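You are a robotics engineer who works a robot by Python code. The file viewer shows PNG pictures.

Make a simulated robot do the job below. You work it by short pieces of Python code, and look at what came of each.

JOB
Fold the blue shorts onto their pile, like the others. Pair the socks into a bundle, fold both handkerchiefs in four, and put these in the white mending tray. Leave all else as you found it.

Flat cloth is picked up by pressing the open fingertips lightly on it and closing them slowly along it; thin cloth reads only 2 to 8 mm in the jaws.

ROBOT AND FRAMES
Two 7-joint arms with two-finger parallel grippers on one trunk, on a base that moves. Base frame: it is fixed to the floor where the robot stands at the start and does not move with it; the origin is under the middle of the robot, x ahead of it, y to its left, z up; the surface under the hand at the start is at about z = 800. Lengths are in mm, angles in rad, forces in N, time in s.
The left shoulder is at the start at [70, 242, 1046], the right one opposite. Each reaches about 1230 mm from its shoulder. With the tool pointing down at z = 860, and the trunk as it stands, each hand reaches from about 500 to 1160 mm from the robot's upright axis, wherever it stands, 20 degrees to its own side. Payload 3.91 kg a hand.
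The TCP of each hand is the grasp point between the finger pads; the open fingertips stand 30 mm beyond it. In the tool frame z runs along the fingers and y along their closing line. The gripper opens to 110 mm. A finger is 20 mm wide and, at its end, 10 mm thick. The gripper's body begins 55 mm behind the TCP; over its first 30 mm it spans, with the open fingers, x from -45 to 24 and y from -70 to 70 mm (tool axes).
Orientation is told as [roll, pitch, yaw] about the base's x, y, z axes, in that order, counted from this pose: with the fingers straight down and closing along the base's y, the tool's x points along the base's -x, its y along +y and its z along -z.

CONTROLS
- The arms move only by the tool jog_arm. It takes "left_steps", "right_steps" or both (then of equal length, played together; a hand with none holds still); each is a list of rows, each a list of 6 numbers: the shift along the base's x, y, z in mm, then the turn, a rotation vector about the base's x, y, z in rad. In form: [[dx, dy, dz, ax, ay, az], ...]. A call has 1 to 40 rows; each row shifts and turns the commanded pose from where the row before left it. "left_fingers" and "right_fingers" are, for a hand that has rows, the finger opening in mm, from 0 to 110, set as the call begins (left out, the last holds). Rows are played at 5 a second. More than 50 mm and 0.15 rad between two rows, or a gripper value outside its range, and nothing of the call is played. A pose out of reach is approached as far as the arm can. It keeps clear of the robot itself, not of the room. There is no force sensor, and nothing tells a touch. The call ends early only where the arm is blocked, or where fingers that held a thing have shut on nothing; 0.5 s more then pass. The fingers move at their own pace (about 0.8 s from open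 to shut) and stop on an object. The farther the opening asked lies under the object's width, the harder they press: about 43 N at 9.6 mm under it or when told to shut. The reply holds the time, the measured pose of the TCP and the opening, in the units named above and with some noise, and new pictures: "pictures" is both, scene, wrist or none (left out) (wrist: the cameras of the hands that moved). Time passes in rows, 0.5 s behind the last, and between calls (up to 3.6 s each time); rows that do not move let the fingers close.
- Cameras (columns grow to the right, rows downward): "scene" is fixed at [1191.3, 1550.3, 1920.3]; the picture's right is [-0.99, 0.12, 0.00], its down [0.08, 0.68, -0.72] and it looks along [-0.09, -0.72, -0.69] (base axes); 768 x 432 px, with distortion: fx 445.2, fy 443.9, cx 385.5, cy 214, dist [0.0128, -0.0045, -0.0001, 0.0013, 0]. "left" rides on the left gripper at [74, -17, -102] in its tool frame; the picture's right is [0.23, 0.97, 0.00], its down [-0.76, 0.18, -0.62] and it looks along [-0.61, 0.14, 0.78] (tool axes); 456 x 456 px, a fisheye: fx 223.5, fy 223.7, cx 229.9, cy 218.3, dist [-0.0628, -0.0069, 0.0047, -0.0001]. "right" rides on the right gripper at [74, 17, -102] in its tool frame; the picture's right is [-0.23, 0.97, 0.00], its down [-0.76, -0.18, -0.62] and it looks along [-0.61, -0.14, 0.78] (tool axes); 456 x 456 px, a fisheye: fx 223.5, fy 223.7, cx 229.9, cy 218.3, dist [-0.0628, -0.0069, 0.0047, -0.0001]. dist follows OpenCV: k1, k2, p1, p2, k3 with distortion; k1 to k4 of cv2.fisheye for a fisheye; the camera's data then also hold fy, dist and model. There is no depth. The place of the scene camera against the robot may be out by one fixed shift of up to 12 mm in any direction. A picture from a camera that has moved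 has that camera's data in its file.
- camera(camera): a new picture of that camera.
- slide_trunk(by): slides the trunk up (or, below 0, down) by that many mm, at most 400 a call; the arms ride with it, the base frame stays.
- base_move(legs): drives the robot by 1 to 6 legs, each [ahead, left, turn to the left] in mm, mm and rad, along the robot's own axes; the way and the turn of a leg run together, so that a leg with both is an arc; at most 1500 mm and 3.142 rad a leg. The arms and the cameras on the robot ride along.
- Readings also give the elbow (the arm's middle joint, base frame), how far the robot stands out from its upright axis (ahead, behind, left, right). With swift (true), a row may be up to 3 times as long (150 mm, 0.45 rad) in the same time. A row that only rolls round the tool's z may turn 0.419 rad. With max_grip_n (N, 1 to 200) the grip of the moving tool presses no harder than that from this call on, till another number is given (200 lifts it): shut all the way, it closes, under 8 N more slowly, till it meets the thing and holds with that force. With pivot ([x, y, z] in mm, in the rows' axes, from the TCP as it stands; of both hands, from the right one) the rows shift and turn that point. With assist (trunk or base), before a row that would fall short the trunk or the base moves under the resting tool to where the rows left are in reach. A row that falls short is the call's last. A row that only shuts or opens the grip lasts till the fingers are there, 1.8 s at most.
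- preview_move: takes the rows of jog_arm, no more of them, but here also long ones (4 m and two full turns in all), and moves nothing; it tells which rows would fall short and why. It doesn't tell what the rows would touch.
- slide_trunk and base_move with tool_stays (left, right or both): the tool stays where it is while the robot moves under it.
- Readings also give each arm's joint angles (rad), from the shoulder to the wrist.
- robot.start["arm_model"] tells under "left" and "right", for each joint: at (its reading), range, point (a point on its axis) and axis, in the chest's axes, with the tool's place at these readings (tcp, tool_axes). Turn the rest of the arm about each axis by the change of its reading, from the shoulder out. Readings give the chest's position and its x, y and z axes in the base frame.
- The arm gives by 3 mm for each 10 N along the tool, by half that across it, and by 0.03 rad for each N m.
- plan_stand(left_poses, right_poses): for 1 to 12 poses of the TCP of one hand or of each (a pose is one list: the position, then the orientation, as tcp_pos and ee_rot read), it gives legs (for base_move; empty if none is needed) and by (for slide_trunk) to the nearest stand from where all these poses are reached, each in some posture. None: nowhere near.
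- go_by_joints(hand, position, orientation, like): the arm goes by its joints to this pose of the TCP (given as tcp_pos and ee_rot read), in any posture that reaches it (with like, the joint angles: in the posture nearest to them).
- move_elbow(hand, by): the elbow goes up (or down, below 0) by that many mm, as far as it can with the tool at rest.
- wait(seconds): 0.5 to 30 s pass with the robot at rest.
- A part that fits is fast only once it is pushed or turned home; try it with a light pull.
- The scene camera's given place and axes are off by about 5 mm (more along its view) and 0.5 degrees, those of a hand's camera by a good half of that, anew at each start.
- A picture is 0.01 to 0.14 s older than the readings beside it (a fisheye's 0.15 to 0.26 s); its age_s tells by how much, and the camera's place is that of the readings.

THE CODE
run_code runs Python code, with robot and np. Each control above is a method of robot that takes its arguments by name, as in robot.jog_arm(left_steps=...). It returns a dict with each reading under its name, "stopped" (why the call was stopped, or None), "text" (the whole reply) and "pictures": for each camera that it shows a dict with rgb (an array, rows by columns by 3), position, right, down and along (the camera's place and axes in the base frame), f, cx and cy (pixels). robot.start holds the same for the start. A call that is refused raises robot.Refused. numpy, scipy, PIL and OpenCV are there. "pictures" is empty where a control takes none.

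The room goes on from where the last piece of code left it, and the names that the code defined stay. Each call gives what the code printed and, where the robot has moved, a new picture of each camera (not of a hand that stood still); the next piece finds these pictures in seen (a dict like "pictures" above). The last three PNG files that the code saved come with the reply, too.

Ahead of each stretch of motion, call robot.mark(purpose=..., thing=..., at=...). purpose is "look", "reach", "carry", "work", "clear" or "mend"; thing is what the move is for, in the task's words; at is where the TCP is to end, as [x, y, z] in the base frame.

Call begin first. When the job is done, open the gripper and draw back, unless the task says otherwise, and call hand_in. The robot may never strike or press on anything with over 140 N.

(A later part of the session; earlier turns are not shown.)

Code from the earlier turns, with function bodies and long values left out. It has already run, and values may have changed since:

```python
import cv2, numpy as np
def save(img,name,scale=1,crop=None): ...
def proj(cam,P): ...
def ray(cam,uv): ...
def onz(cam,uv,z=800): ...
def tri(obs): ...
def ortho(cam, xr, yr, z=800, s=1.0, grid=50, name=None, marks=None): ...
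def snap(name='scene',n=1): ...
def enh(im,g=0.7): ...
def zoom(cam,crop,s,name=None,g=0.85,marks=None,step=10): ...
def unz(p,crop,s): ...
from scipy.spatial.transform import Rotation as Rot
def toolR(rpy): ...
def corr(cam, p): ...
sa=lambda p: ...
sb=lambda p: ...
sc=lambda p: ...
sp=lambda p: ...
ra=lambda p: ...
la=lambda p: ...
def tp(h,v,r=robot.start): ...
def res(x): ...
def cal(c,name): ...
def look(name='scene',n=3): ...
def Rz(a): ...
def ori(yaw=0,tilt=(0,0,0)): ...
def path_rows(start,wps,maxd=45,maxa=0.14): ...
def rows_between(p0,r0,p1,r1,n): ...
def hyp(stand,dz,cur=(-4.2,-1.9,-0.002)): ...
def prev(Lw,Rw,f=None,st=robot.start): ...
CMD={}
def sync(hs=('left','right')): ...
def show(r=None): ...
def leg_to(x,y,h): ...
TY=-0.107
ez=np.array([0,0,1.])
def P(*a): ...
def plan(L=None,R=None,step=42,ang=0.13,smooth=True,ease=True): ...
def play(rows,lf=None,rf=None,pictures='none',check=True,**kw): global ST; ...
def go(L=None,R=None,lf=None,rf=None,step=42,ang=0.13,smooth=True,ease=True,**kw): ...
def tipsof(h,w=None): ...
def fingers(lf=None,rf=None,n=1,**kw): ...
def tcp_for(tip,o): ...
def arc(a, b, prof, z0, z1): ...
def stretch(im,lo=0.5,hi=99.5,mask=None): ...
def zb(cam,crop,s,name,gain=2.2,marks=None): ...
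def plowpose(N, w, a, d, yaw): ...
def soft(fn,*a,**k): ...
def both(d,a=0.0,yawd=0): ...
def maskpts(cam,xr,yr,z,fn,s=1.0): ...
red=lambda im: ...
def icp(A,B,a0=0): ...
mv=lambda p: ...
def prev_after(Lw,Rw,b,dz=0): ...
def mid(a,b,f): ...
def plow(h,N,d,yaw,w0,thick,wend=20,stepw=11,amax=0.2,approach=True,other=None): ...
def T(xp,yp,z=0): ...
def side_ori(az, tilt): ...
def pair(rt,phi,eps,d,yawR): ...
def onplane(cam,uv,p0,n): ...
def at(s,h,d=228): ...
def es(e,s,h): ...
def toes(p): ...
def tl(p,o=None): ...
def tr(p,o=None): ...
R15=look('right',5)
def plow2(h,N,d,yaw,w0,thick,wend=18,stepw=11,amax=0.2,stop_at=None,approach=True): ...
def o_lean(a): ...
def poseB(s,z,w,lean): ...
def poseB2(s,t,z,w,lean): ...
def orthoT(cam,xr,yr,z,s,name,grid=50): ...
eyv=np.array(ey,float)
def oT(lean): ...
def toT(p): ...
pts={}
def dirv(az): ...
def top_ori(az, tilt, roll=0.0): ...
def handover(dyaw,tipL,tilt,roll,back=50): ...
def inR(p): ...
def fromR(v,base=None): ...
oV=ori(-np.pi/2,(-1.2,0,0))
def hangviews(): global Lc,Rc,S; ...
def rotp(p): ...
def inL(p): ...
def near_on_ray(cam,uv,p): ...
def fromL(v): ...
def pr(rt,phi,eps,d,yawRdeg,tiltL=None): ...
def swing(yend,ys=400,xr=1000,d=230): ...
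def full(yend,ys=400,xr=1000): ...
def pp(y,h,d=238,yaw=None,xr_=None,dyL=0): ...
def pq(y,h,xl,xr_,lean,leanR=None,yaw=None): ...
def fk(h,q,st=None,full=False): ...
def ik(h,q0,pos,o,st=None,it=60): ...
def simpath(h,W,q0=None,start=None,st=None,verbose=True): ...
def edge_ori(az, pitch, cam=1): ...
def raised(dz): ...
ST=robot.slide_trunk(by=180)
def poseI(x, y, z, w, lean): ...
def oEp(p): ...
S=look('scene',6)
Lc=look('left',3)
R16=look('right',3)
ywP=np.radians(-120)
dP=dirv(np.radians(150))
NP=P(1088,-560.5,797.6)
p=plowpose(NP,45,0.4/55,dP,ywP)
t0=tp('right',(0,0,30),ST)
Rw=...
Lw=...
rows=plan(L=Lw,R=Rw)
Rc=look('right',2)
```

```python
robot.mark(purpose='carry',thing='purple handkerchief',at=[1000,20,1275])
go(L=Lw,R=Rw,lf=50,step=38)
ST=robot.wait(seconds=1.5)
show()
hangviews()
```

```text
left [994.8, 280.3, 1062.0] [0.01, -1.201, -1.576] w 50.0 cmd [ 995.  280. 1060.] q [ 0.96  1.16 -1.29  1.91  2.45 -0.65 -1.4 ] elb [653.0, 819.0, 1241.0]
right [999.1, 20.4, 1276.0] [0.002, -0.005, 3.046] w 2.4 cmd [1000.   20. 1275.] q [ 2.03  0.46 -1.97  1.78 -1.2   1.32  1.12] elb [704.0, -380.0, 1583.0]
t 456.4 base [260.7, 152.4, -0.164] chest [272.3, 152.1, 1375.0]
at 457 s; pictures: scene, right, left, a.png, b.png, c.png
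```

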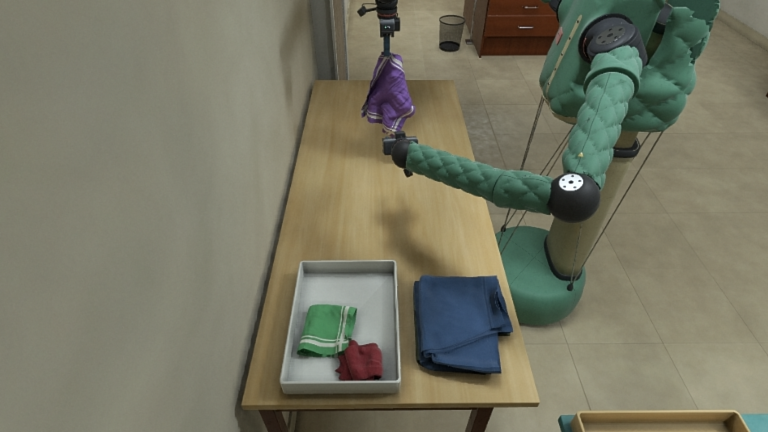

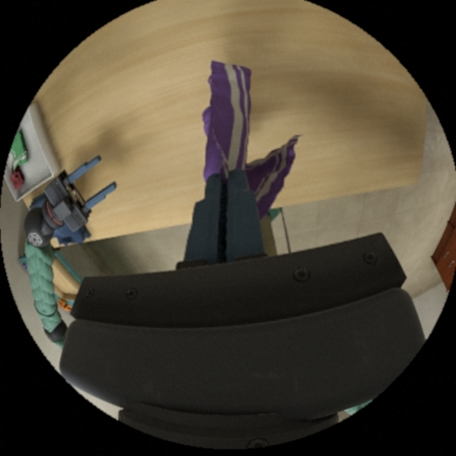

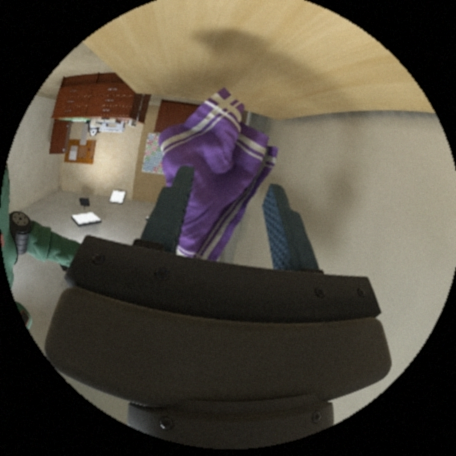

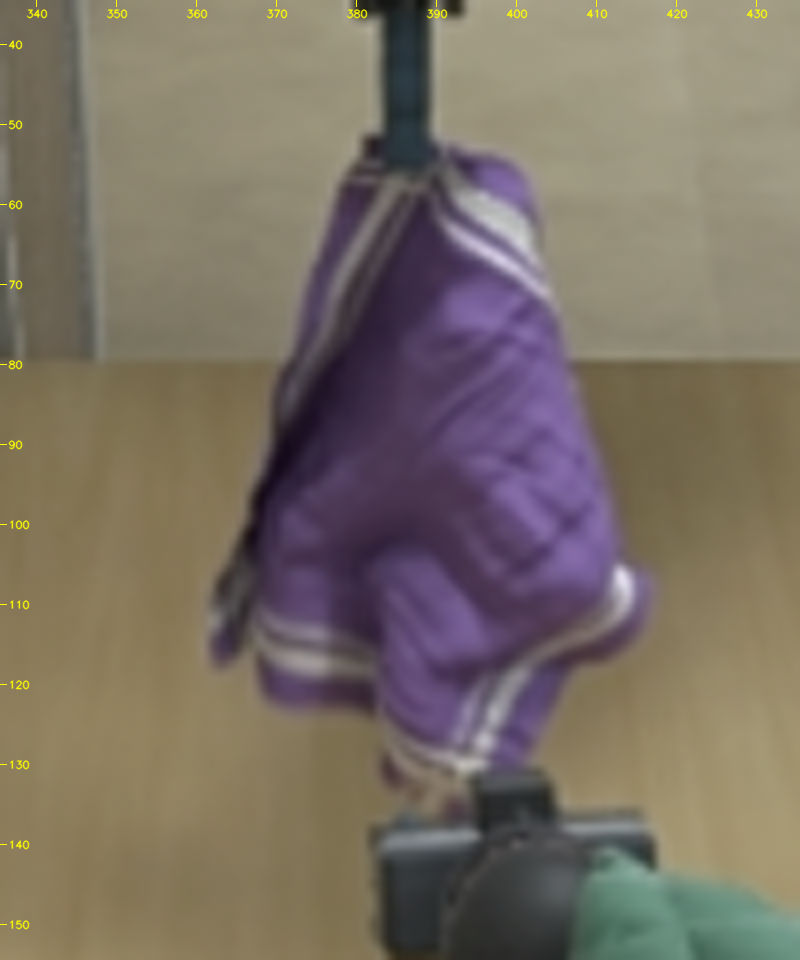

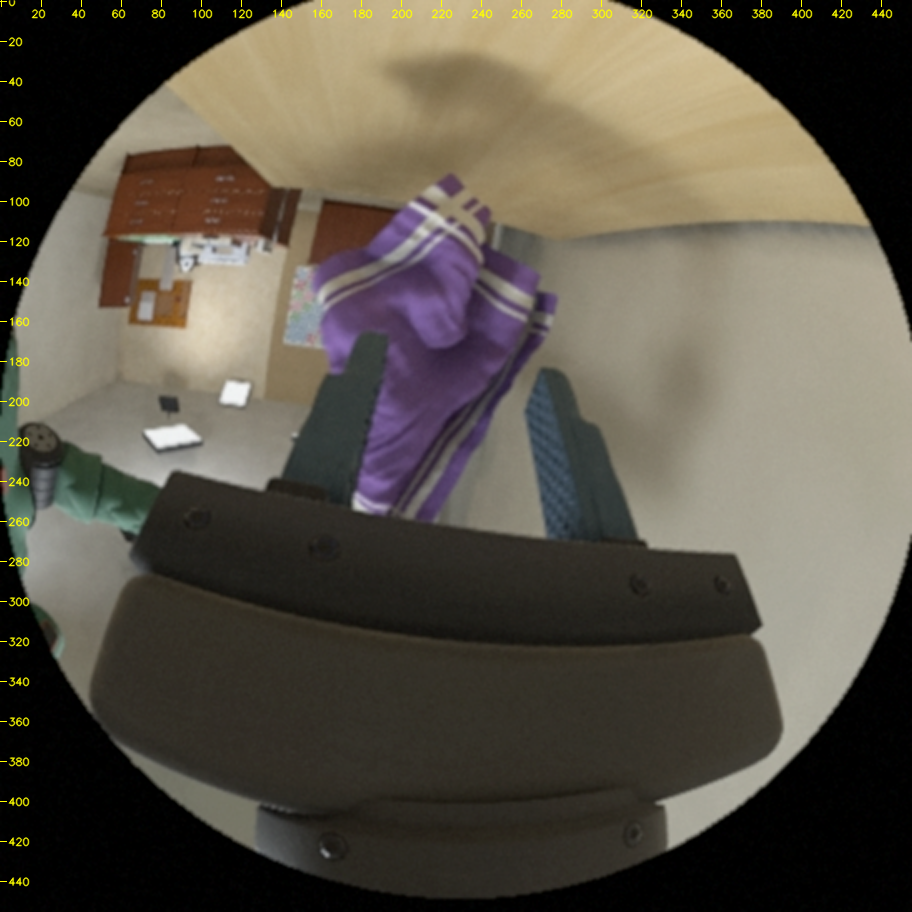

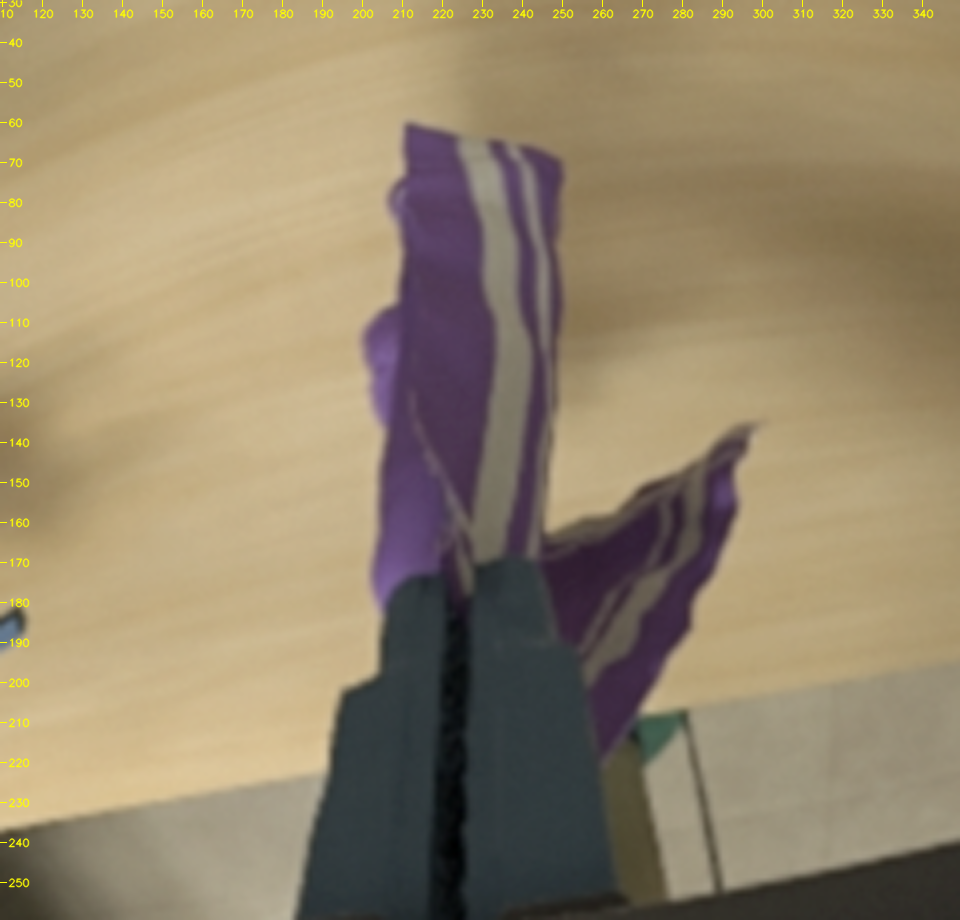

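```python
tR=tp('right',(0,0,30),ST);print(tR)
for nm,uv,rs in [('B tip',(300,135),(225,240,250)),('B cross',(286,146),(200,215,225)),('B edge mid',(270,197),(130,150)),('B edge',(282,186),(170,190)),('lower edge',(268,153),(230,250)),('A tip',(210.5,60),(240,255))]:
    d=ray(Rc,uv)[0];o=Rc['position']-tR;out=[]
    for r in rs:
        b=d@o;disc=b*b-(o@o-r*r);p_=o+d*(-b+np.sqrt(disc));out.append((np.round(p_).tolist(),round(np.degrees(np.arctan2(p_[1],p_[0])))))
    print(nm,out)
p_,r=tri([(S,(363.5,117.5)),(Lc,(276,146.5))]);print('A?',np.round(p_-tR),r)
p_,r=tri([(Rc,(210.5,60)),(Lc,(276,146.5))]);print('A?',np.round(p_-tR),r)
p_,r=tri([(S,(391,136)),(Lc,(224.5,86.5))]);print('bottom',np.round(p_-tR),r)
zoom(Lc,(225,115,300,200),11,'b.png',step=5)
zoom(Rc,(235,120,315,230),8,'c.png',step=5)
```

```text
[ 998.945   20.355 1246.   ]
B tip [([-55.0, -97.0, -195.0], -120), ([-61.0, -101.0, -209.0], -121), ([-64.0, -103.0, -219.0], -122)]
B cross [([-61.0, -69.0, -178.0], -132), ([-67.0, -71.0, -192.0], -133), ([-71.0, -72.0, -201.0], -135)]
B edge mid [([-85.0, -24.0, -95.0], -164), ([-97.0, -24.0, -112.0], -166)]
B edge [([-98.0, -44.0, -132.0], -156), ([-109.0, -46.0, -149.0], -157)]
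lower edge [([-79.0, -41.0, -212.0], -153), ([-88.0, -42.0, -230.0], -154)]
A tip [([97.0, -5.0, -219.0], -3), ([99.0, -4.0, -235.0], -2)]
A? [  89.   -5. -247.] [array([ 0., -0.]), array([ 0., -0.])]
A? [  94.   -5. -247.] [array([1.9, 2.3]), array([2.8, 1. ])]
bottom [ -21.   10. -331.] [array([ 0.5, -0.2]), array([ 1.4, -0.2])]
at 457 s; pictures: b.png, c.png
```

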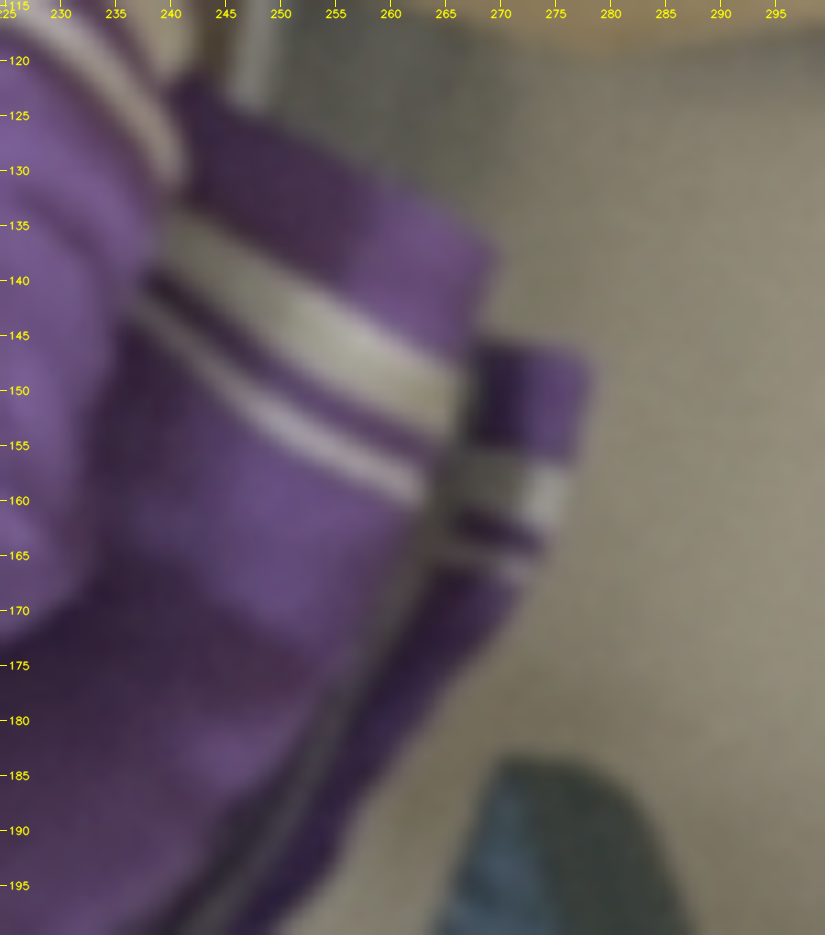

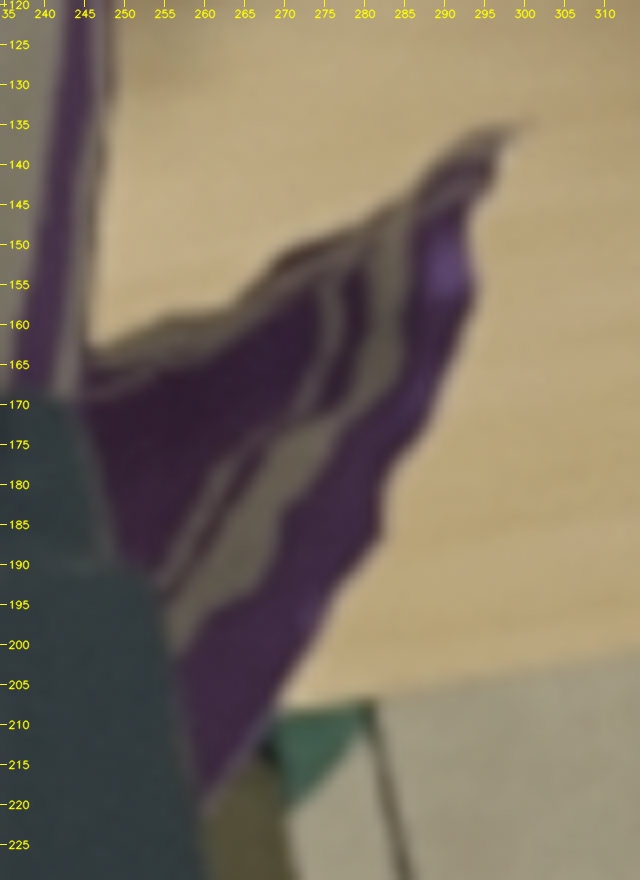

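```python
zoom(S,(352,92,392,132),22,'a.png',step=5)
zoom(Rc,(190,45,270,145),9,'c.png',step=5)
for nm,a,b in [('flute edge',(368.5,121.5),(269.5,137.5)),('flute stripe',(367.5,114),(265,152)),('flute mid',(375,117.5),(255,147)),('A stripe end',(362.7,112),(275.5,159.5))]:
    p_,r=tri([(S,a),(Lc,b)]);print(nm,np.round(p_-tR),r)
for uv in [(210.5,60),(228,63.5),(238,65),(250,71)]:
    d=ray(Rc,uv)[0];p_=Rc['position']+d*((tR[2]-247-Rc['position'][2])/d[2]);print(uv,np.round(p_-tR))
```

```text
flute edge [  70.    8. -259.] [array([ 0., -0.]), array([ 0.1, -0. ])]
flute stripe [  72.   -5. -233.] [array([ 0.1, -0.1]), array([ 0.3, -0.1])]
flute mid [  46.   21. -235.] [array([-0.1,  0.1]), array([-0.3,  0.1])]
A stripe end [  92.   -4. -224.] [array([-0.2,  0.2]), array([-0.6,  0.2])]
(210.5, 60) [  99.   -3. -247.]
(228, 63.5) [  84.  -27. -247.]
(238, 65) [  76.  -41. -247.]
(250, 71) [  60.  -56. -247.]
at 457 s; pictures: a.png, c.png
```

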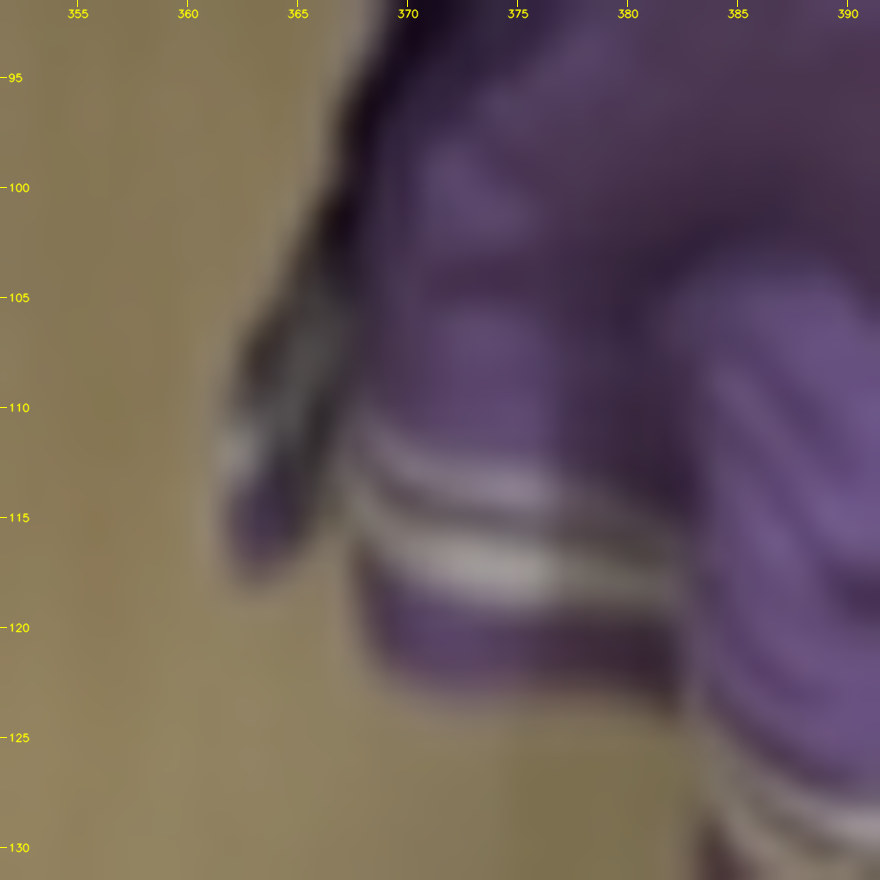

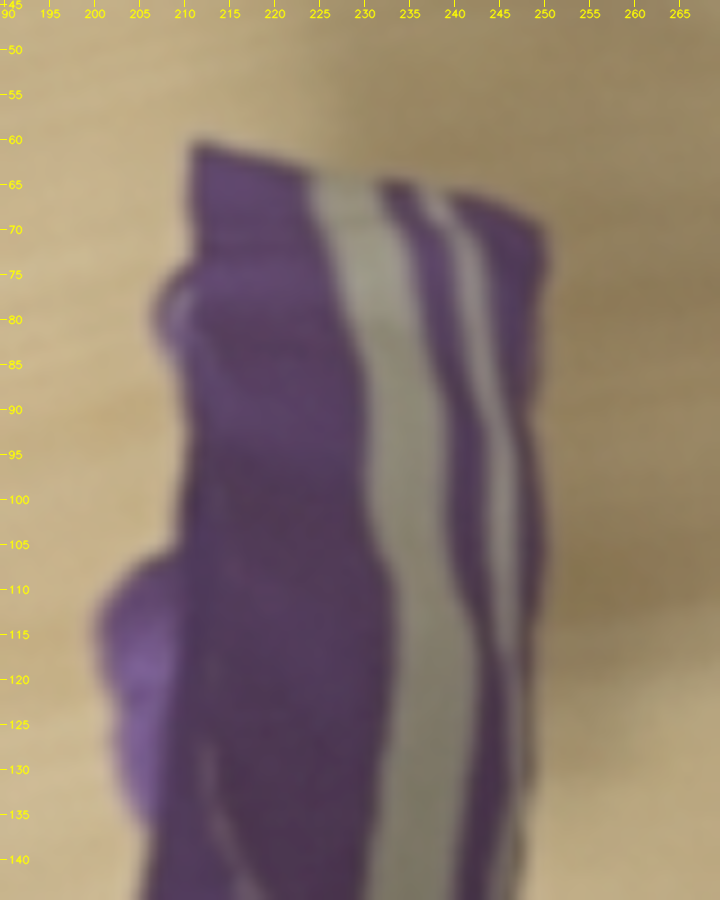

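```python
axp=P(tR[0],tR[1],0);Rm=Rot.from_euler('z',np.radians(45))
Aedge=rotp(tR+P(88,-4,-231))
azL=np.radians(105);o0=side_ori(azL,1.42);fL=o0.apply([0,0,-1.])
oLs=Rot.from_rotvec(-0.25*fL)*o0
outw=oLs.apply([0,1,0.]);print(outw,fL)
if outw[0]<0: outw=-outw
if outw[2]<0:
    oLs=Rot.from_rotvec(0.25*fL)*o0;outw=oLs.apply([0,1,0.]);outw*=np.sign(outw[0])
print(outw)
pre=Aedge-45*fL+8*outw
yP2=np.radians(-186+45)
robot.mark(purpose='reach',thing='purple handkerchief',at=tcp_for(Aedge+30*fL,oLs).tolist())
go(L=[tl(pre,oLs)],R=[(P(1000,20,1275),ori(yP2))],lf=36,step=26)
ST=robot.wait(seconds=0.8)
show()
S=look('scene',6);Lc=look('left',3);Rc=look('right',3)
tL=tp('left',(0,0,30),ST);oLc=CMD['left'][1]
zoom(Rc,(180,30,290,150),7,'c.png',step=5)
zoom(Lc,(150,80,310,250),5.5,'b.png',marks=[proj(Lc,tL+fL*k) for k in (0,25,50,75)])
```

```text
[ 0.926  0.287 -0.245] [ 0.256 -0.955 -0.15 ]
[0.946 0.215 0.245]
left [1051.8, 153.8, 1029.3] [1.023, -1.274, -2.349] w 36.0 cmd [1052.4  153.1 1028.2] q [ 0.76  0.89 -1.11  1.82  2.39 -0.32 -1.63] elb [692.0, 731.0, 1124.0]
right [999.4, 20.5, 1275.8] [0.0, -0.007, -2.457] w 2.4 cmd [1000.   20. 1275.] q [ 1.97  0.48 -1.89  1.78 -1.25  1.38  0.37] elb [711.0, -389.0, 1557.0]
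t 461.0 base [260.7, 152.4, -0.164] chest [272.7, 150.9, 1375.3]
at 462 s; pictures: scene, right, left, c.png, b.png
```

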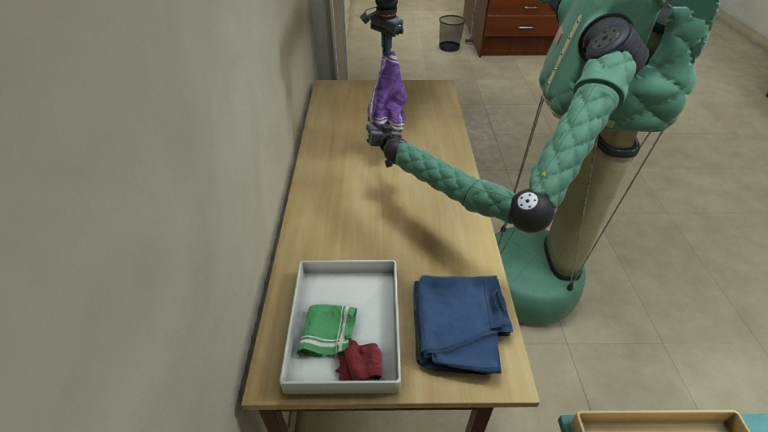

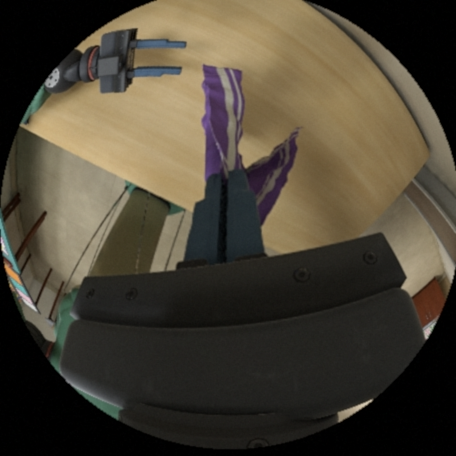

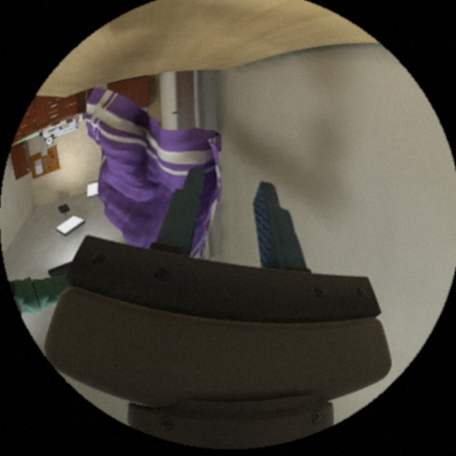

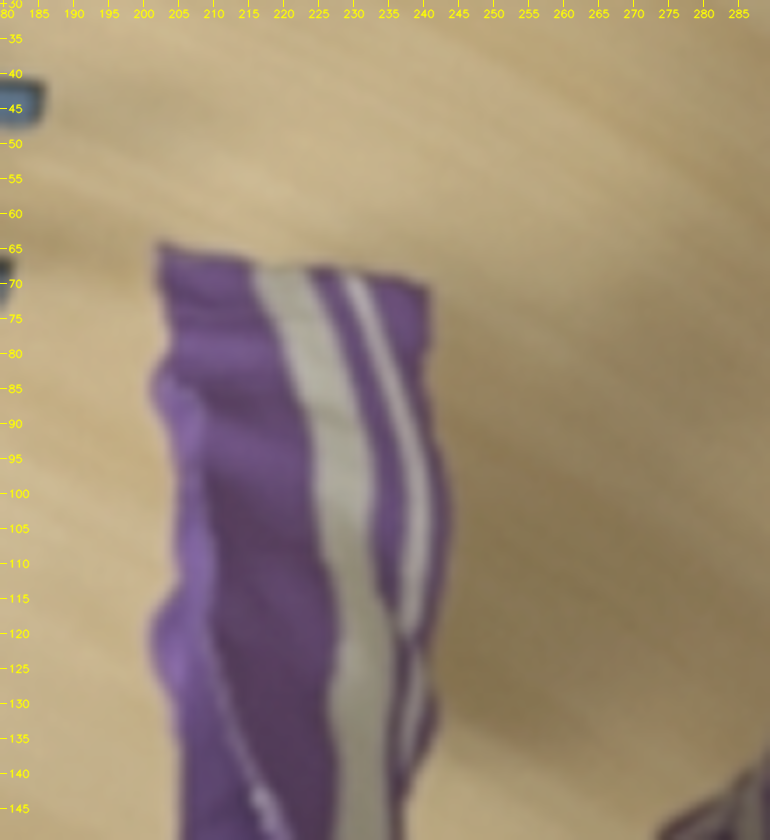

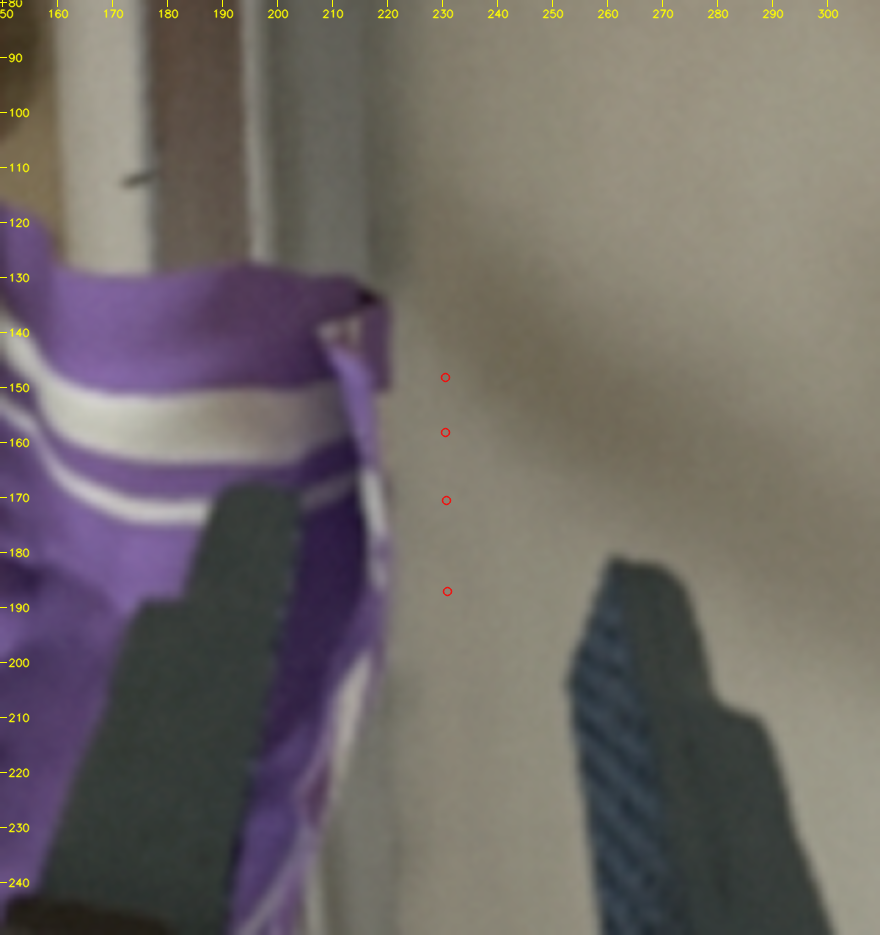

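```python
for nm,a,b in [('tip',(202,64.5),(207.5,139.5)),('bottom at stripe',(219.5,68),(213.5,137.5)),('edge stripe',(204.5,76),(217,170))]:
    p_,r=tri([(Rc,a),(Lc,b)]);print(nm,np.round(p_),inL(p_),r)
ft=tipsof('left');print(ft);print(proj(Rc,np.array(ft)))
```

```text
tip [1054.   97.  996.] [ 20.8 -17.8  29.6] [array([-0.8,  2.3]), array([ 6. , -0.4])]
bottom at stripe [1062.   69.  999.] [ 13.3 -16.1  58.5] [array([-0.3,  1.1]), array([ 2.4, -0.1])]
edge stripe [1051.   84. 1025.] [-10.4 -17.2  37.1] [array([ 1.4, -4.5]), array([-9.5,  1. ])]
[[1040.506  119.214 1029.799]
 [1031.066  117.056 1027.303]
 [1044.612  123.38  1010.674]
 [1035.172  121.222 1008.177]
 [1074.489  126.982 1038.787]
 [1083.929  129.14  1041.284]
 [1078.595  131.148 1019.662]
 [1088.035  133.305 1022.158]]
[[181.447  69.693]
 [180.537  75.279]
 [182.637  66.761]
 [181.744  72.054]
 [185.143  49.344]
 [186.287  43.672]
 [186.225  47.528]
 [187.325  42.177]]
at 462 s; pictures: none, as the robot has not moved
```

```python
W=[tl(fromL((4,-2,30)),oLc),tl(fromL((4,-2,67)),oLc)]
go(L=W,step=14)
Lc=look('left',3);Rc=look('right',3)
tL2=tp('left',(0,0,30),ST)
zoom(Rc,(160,30,270,150),7,'c.png',step=5)
zoom(Lc,(160,110,300,260),6,'b.png',g=0.7,marks=[proj(Lc,tL2+fL*k) for k in (-30,-15,0,15,30)])
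```

```text
at 464 s; pictures: scene, left, c.png, b.png
```

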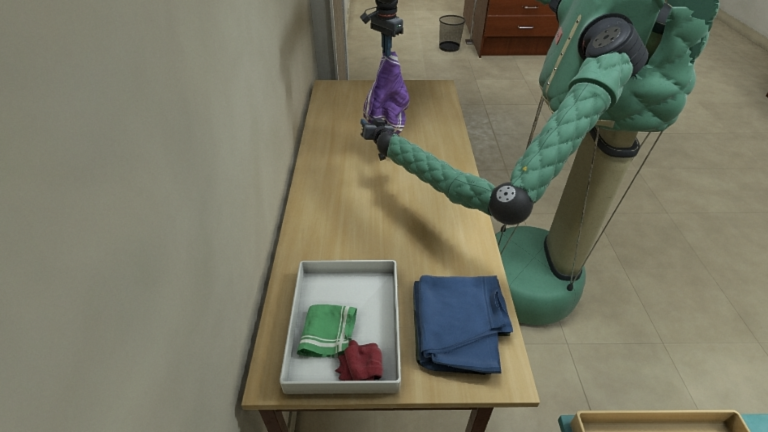

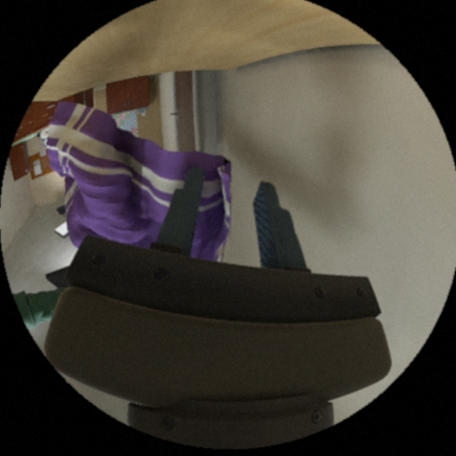

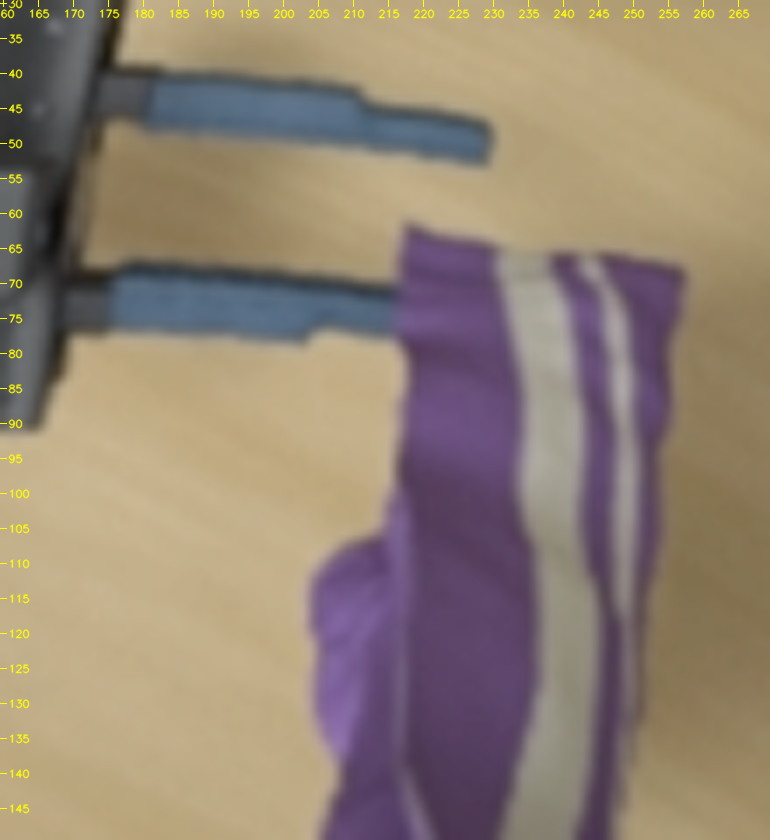

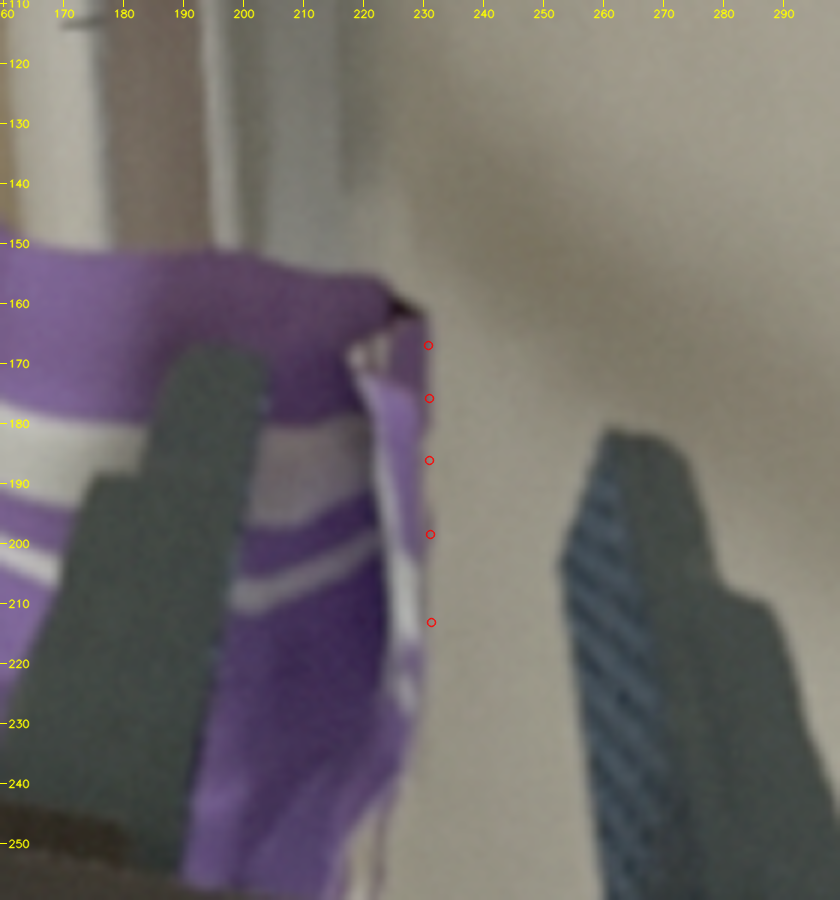

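```python
soft(fingers,lf=0,n=2)
print(ST['left_gripper_width'])
tL=tp('left',(0,0,30),ST);tR=tp('right',(0,0,30),ST);v=tL-tR
print(tL,tR,np.linalg.norm(v),np.degrees(np.arctan2(v[1],v[0])),np.degrees(np.arcsin(v[2]/np.linalg.norm(v))))
Lc=look('left',3);Rc=look('right',3)
zoom(Rc,(160,30,270,150),7,'c.png',step=5)
zoom(Lc,(160,110,300,260),6,'b.png',g=0.7,marks=[proj(Lc,tL+fL*k) for k in (-30,-15,0,15,30)])
```

```text
1.7
[1075.005   62.053 1011.627] [ 999.237   20.267 1245.801] 249.6476100644051 28.876923101288924 -69.72088052623694
at 465 s; pictures: scene, left, c.png, b.png
```

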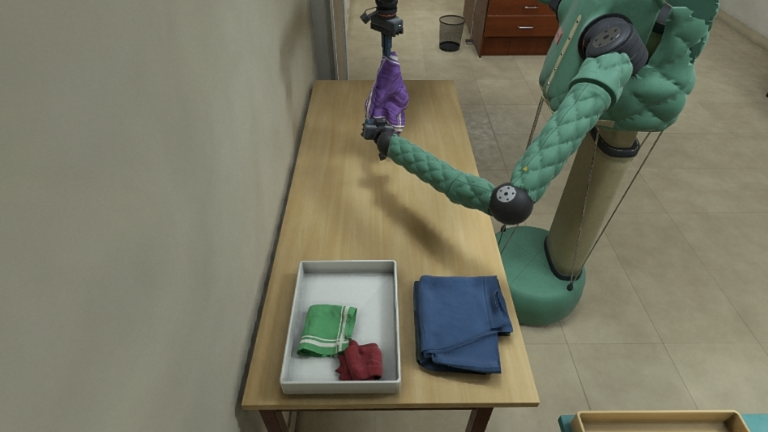

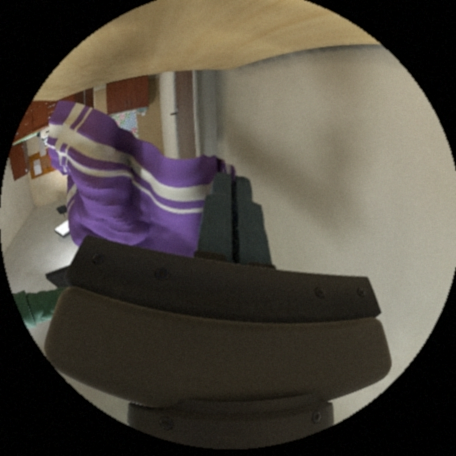

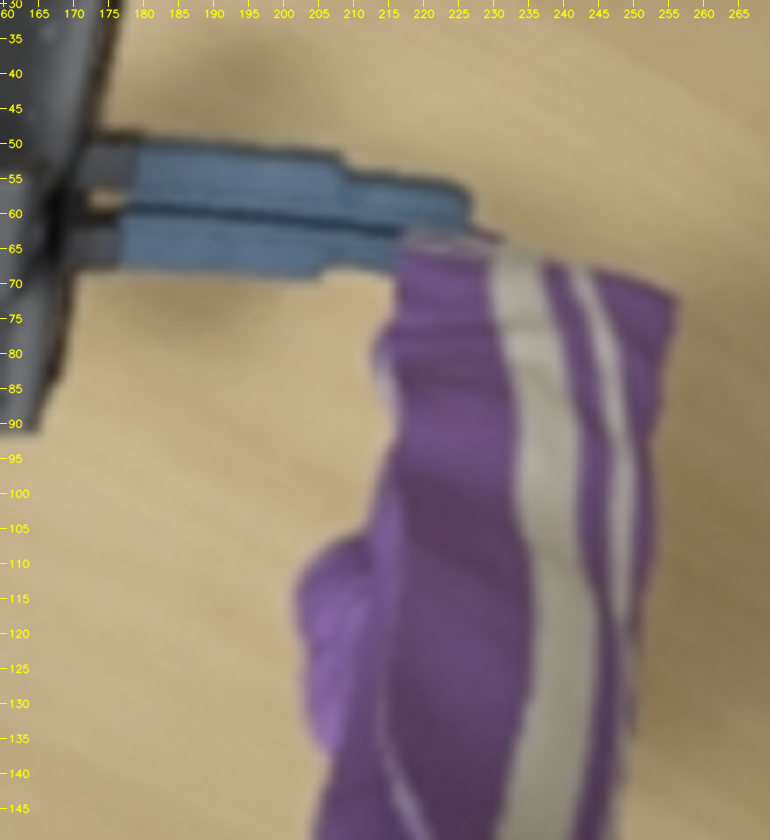

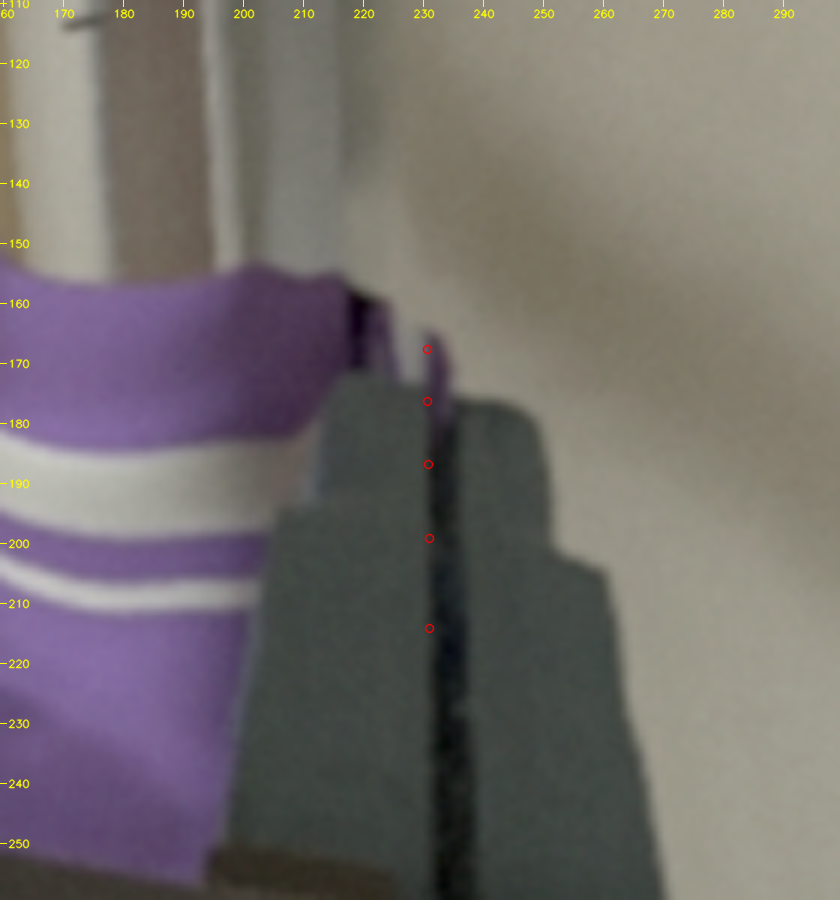

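```python
def oRt(yawdeg,tilt,lean=0.):
    # right hand: camera toward the left hand, top of the hand tilted away from it, and leaning toward +y'
    cam=dirv(np.radians(yawdeg)+np.pi)
    return Rot.from_rotvec(lean*np.cross(ez,eyv))*ori(np.radians(yawdeg),tilt*np.cross(ez,-cam))
def pr2(rt,phi,eps,d,yawR,tiltR,azL_,tiltL):
    ph=np.radians(phi);ep=np.radians(eps)
    lt=np.array(rt,float)+d*P(np.cos(ep)*np.cos(ph),np.cos(ep)*np.sin(ph),np.sin(ep))
    return tl(lt,side_ori(np.radians(azL_),tiltL)),tr(np.array(rt,float),oRt(yawR,tiltR))
ys=370;xr=992;TL=0.6
SW=[pr2(P(1002,45,1240),62,-63,246,-112,0.03,112,1.3),pr2(P(1008,110,1215),100,-48,245,-78,0.15,128,1.0),pr2(P(1016,190,1165),140,-25,244,-40,0.38,152,0.5),pr2(T(xr,ys,1112),174,0,244,-6,TL,174,0.0)]
def pq2(y,h,xl,xr_,lean=0.):
    return tl(T(xl,y,800+h),ori(TY,lean*np.cross(ez,eyv))),tr(T(xr_,y,800+h),oRt(-6,TL,lean))
rest=[pq2(ys-8,280,xr-245,xr),pq2(ys-50,242,xr-245,xr),pq2(ys-160,155,xr-245,xr),pq2(ys-260,100,xr-245,xr),pq2(ys-150,90,xr-245,xr,0.2),pq2(ys-60,8,xr-245,xr,0.4)]
simpath('left',[w[0] for w in SW+rest]);print();simpath('right',[w[1] for w in SW+rest])
rows=plan(L=[w[0] for w in SW],R=[w[1] for w in SW],step=30)
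print(len(rows['right']),robot.preview_move(left_steps=rows['left'].tolist(),right_steps=rows['right'].tolist())['text'][:500])
pl=CMD['left'];pr_=CMD['right'];ds=[]
for a,b in zip(rows['left'],rows['right']):
    pl=(pl[0]+a[:3],Rot.from_rotvec(a[3:])*pl[1]);pr_=(pr_[0]+b[:3],Rot.from_rotvec(b[3:])*pr_[1])
    ds.append(np.linalg.norm(pl[0]+pl[1].apply([0,0,-30])-pr_[0]-pr_[1].apply([0,0,-30])))
print(np.round(ds))
```

```text
q [ 1.05  0.98 -1.49  1.88  2.39 -0.09 -1.23] err 0.0 elbowT [ 642.  828. 1212.] wristT [ 933.  442. 1080.]
 q [ 1.96  1.05 -2.57  2.19  2.8   0.32 -1.25] err 0.001 elbowT [ 631.  859. 1456.] wristT [ 816.  507. 1152.]
 q [ 2.57  1.14 -2.57  2.51  2.86  1.19 -1.83] err 2.014 elbowT [ 513.  891. 1562.] wristT [ 719.  458. 1417.]
 q [ 1.39  0.99 -1.08  2.51  2.86  1.79 -2.22] err 2.526 elbowT [ 676.  831. 1335.] wristT [ 704.  353. 1480.]
 q [ 0.38 -0.11 -0.02  2.51  2.86  2.01 -3.  ] err 1.114 elbowT [560. 341. 891.] wristT [ 720.  370. 1364.]
 q [ 0.23 -0.18 -0.08  2.48  2.86  2.01 -3.  ] err 0.968 elbowT [480. 308. 866.] wristT [ 725.  335. 1302.]
 q [ 0.01 -0.34 -0.24  2.29  2.72  2.01 -3.  ] err 0.723 elbowT [357. 228. 868.] wristT [ 745.  214. 1184.]
 q [-0.09 -0.4  -0.35  2.11  2.63  2.01 -3.  ] err 0.301 elbowT [309. 194. 882.] wristT [ 746.  117. 1112.]
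 q [-0.09 -0.34 -0.1   2.25  2.86  2.01 -3.  ] err 0.262 elbowT [308. 234. 866.] wristT [ 745.  266. 1108.]
 q [-0.14 -0.35  0.22  2.21  2.86  2.01 -3.  ] err 0.626 elbowT [282. 241. 865.] wristT [ 732.  395. 1022.]

 q [ 1.91  0.45 -1.84  1.75 -1.29  1.38 -0.11] err 0.0 elbowT [ 768. -298. 1531.] wristT [ 990.  145. 1460.]
 q [ 1.8   0.39 -1.75  1.69 -1.28  1.34 -0.69] err 0.0 elbowT [ 795. -268. 1483.] wristT [1001.  186. 1433.]
 q [ 1.62  0.25 -1.65  1.48 -1.14  1.44 -1.42] err 0.0 elbowT [ 830. -193. 1398.] wristT [1058.  252. 1369.]
 q [ 1.52 -0.03 -1.66  1.09 -1.05  1.76 -2.05] err 0.0 elbowT [ 844.  -46. 1345.] wristT [1116.  370. 1294.]
 q [ 1.49 -0.02 -1.67  1.09 -1.08  1.74 -2.07] err 0.0 elbowT [ 842.  -52. 1326.] wristT [1116.  362. 1262.]
 q [ 1.45  0.05 -1.68  1.15 -1.12  1.72 -2.1 ] err 0.0 elbowT [ 840.  -89. 1305.] wristT [1116.  320. 1224.]
 q [ 1.37  0.21 -1.72  1.23 -1.2   1.67 -2.19] err 0.0 elbowT [ 822. -174. 1263.] wristT [1116.  210. 1137.]
 q [ 1.33  0.34 -1.76  1.26 -1.25  1.64 -2.29] err 0.0 elbowT [ 799. -241. 1244.] wristT [1116.  110. 1082.]
 q [ 1.34  0.1  -1.83  1.09 -1.26  1.72 -2.14] err 0.0 elbowT [ 826. -113. 1242.] wristT [1116.  256. 1068.]
 q [ 1.23 -0.23 -1.97  0.63 -1.29  1.79 -2.18] err 0.0 elbowT [ 795.   63. 1190.] wristT [1116.  381.  975.]
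21 every row is in reach
[250. 249. 247. 246. 246. 247. 248. 248. 247. 244. 241. 240. 241. 244. 245. 242. 240. 239. 239. 242. 244.]
at 465 s; pictures: scene
```

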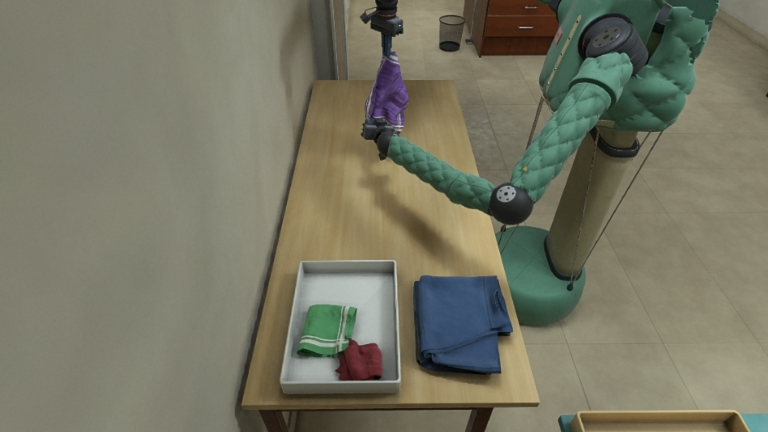

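```python
SW=[pr2(P(1002,45,1240),58,-61,246,-114,0.03,104,1.08),pr2(P(1008,110,1215),98,-46,246,-78,0.15,120,0.78),pr2(P(1016,190,1165),140,-24,246,-40,0.38,148,0.38),pr2(T(xr,ys,1112),174,0,245,-6,TL,174,0.0)]
simpath('left',[w[0] for w in SW+rest])
rows=plan(L=[w[0] for w in SW],R=[w[1] for w in SW],step=30)
print(len(rows['right']),robot.preview_move(left_steps=rows['left'].tolist(),right_steps=rows['right'].tolist())['text'][:500])
```

```text
q [ 1.38  0.94 -1.8   1.83  2.25 -0.26 -0.99] err 0.0 elbowT [ 691.  813. 1302.] wristT [ 977.  441. 1129.]
 q [ 2.25  0.86 -2.57  2.19  2.86  0.13 -1.25] err 0.687 elbowT [ 655.  797. 1581.] wristT [ 867.  436. 1308.]
 q [ 2.73  0.27 -2.57  2.51  2.86  0.41 -0.48] err 1.622 elbowT [ 577.  528. 1844.] wristT [ 680.  250. 1441.]
 q [ 2.69  0.07 -2.57  2.51  2.59 -0.16  0.64] err 1.407 elbowT [ 594.  418. 1848.] wristT [ 666.  212. 1397.]
 q [ 2.26  0.74 -2.57  2.44  1.55 -0.9   1.51] err 0.0 elbowT [ 686.  748. 1612.] wristT [ 747.  362. 1300.]
 q [ 2.17  0.59 -2.56  2.41  1.48 -0.81  1.66] err 0.0 elbowT [ 741.  680. 1610.] wristT [ 747.  320. 1262.]
 q [ 2.01  0.25 -2.53  2.27  1.37 -0.66  1.95] err 0.0 elbowT [ 826.  504. 1573.] wristT [ 747.  210. 1175.]
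 q [ 1.93  0.01 -2.51  2.11  1.41 -0.6   2.06] err 0.0 elbowT [ 844.  370. 1537.] wristT [ 747.  110. 1120.]
 q [ 1.84  0.41 -2.55  2.24  1.04 -0.57  2.04] err 0.0 elbowT [ 834.  584. 1480.] wristT [ 747.  264. 1106.]
 q [ 1.65  0.73 -2.57  2.16  0.82 -0.4   1.84] err 0.0 elbowT [ 766.  737. 1376.] wristT [ 747.  396. 1011.]
20 every row is in reach
at 465 s; pictures: scene
```

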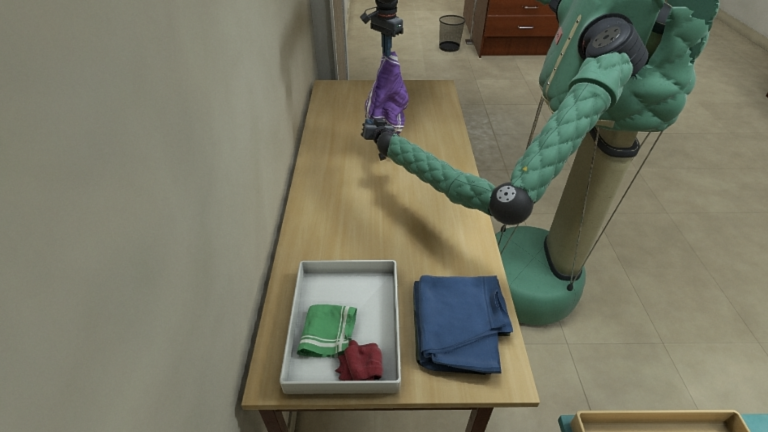

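```python
robot.mark(purpose='work',thing='purple handkerchief',at=SW[-1][0][0].tolist())
go(L=[w[0] for w in SW],R=[w[1] for w in SW],step=28)
ST=robot.wait(seconds=1.0)
show()
S=look('scene',6);Lc=look('left',2);Rc=look('right',2)
zoom(S,(355,85,485,215),7,'a.png')
zoom(Lc,(110,20,350,260),3.5,'b.png')
zoom(Rc,(110,0,350,260),3.3,'c.png')
```

```text
left [782.7, 287.0, 1142.6] [0.003, -0.002, -0.112] w 1.7 cmd [ 782.2  287.6 1142. ] q [ 1.81  1.04 -1.94  2.47  1.52 -1.38  1.47] elb [734.0, 773.0, 1436.0]
right [1042.4, 260.1, 1137.4] [0.0, 0.599, -0.099] w 2.4 cmd [1042.7  260.2 1136.8] q [ 1.51 -0.01 -1.62  1.13 -1.08  1.77 -2.03] elb [828.0, -147.0, 1342.0]
t 471.8 base [260.7, 152.4, -0.164] chest [273.4, 153.8, 1374.4]
at 472 s; pictures: scene, right, left, a.png, b.png, c.png
```

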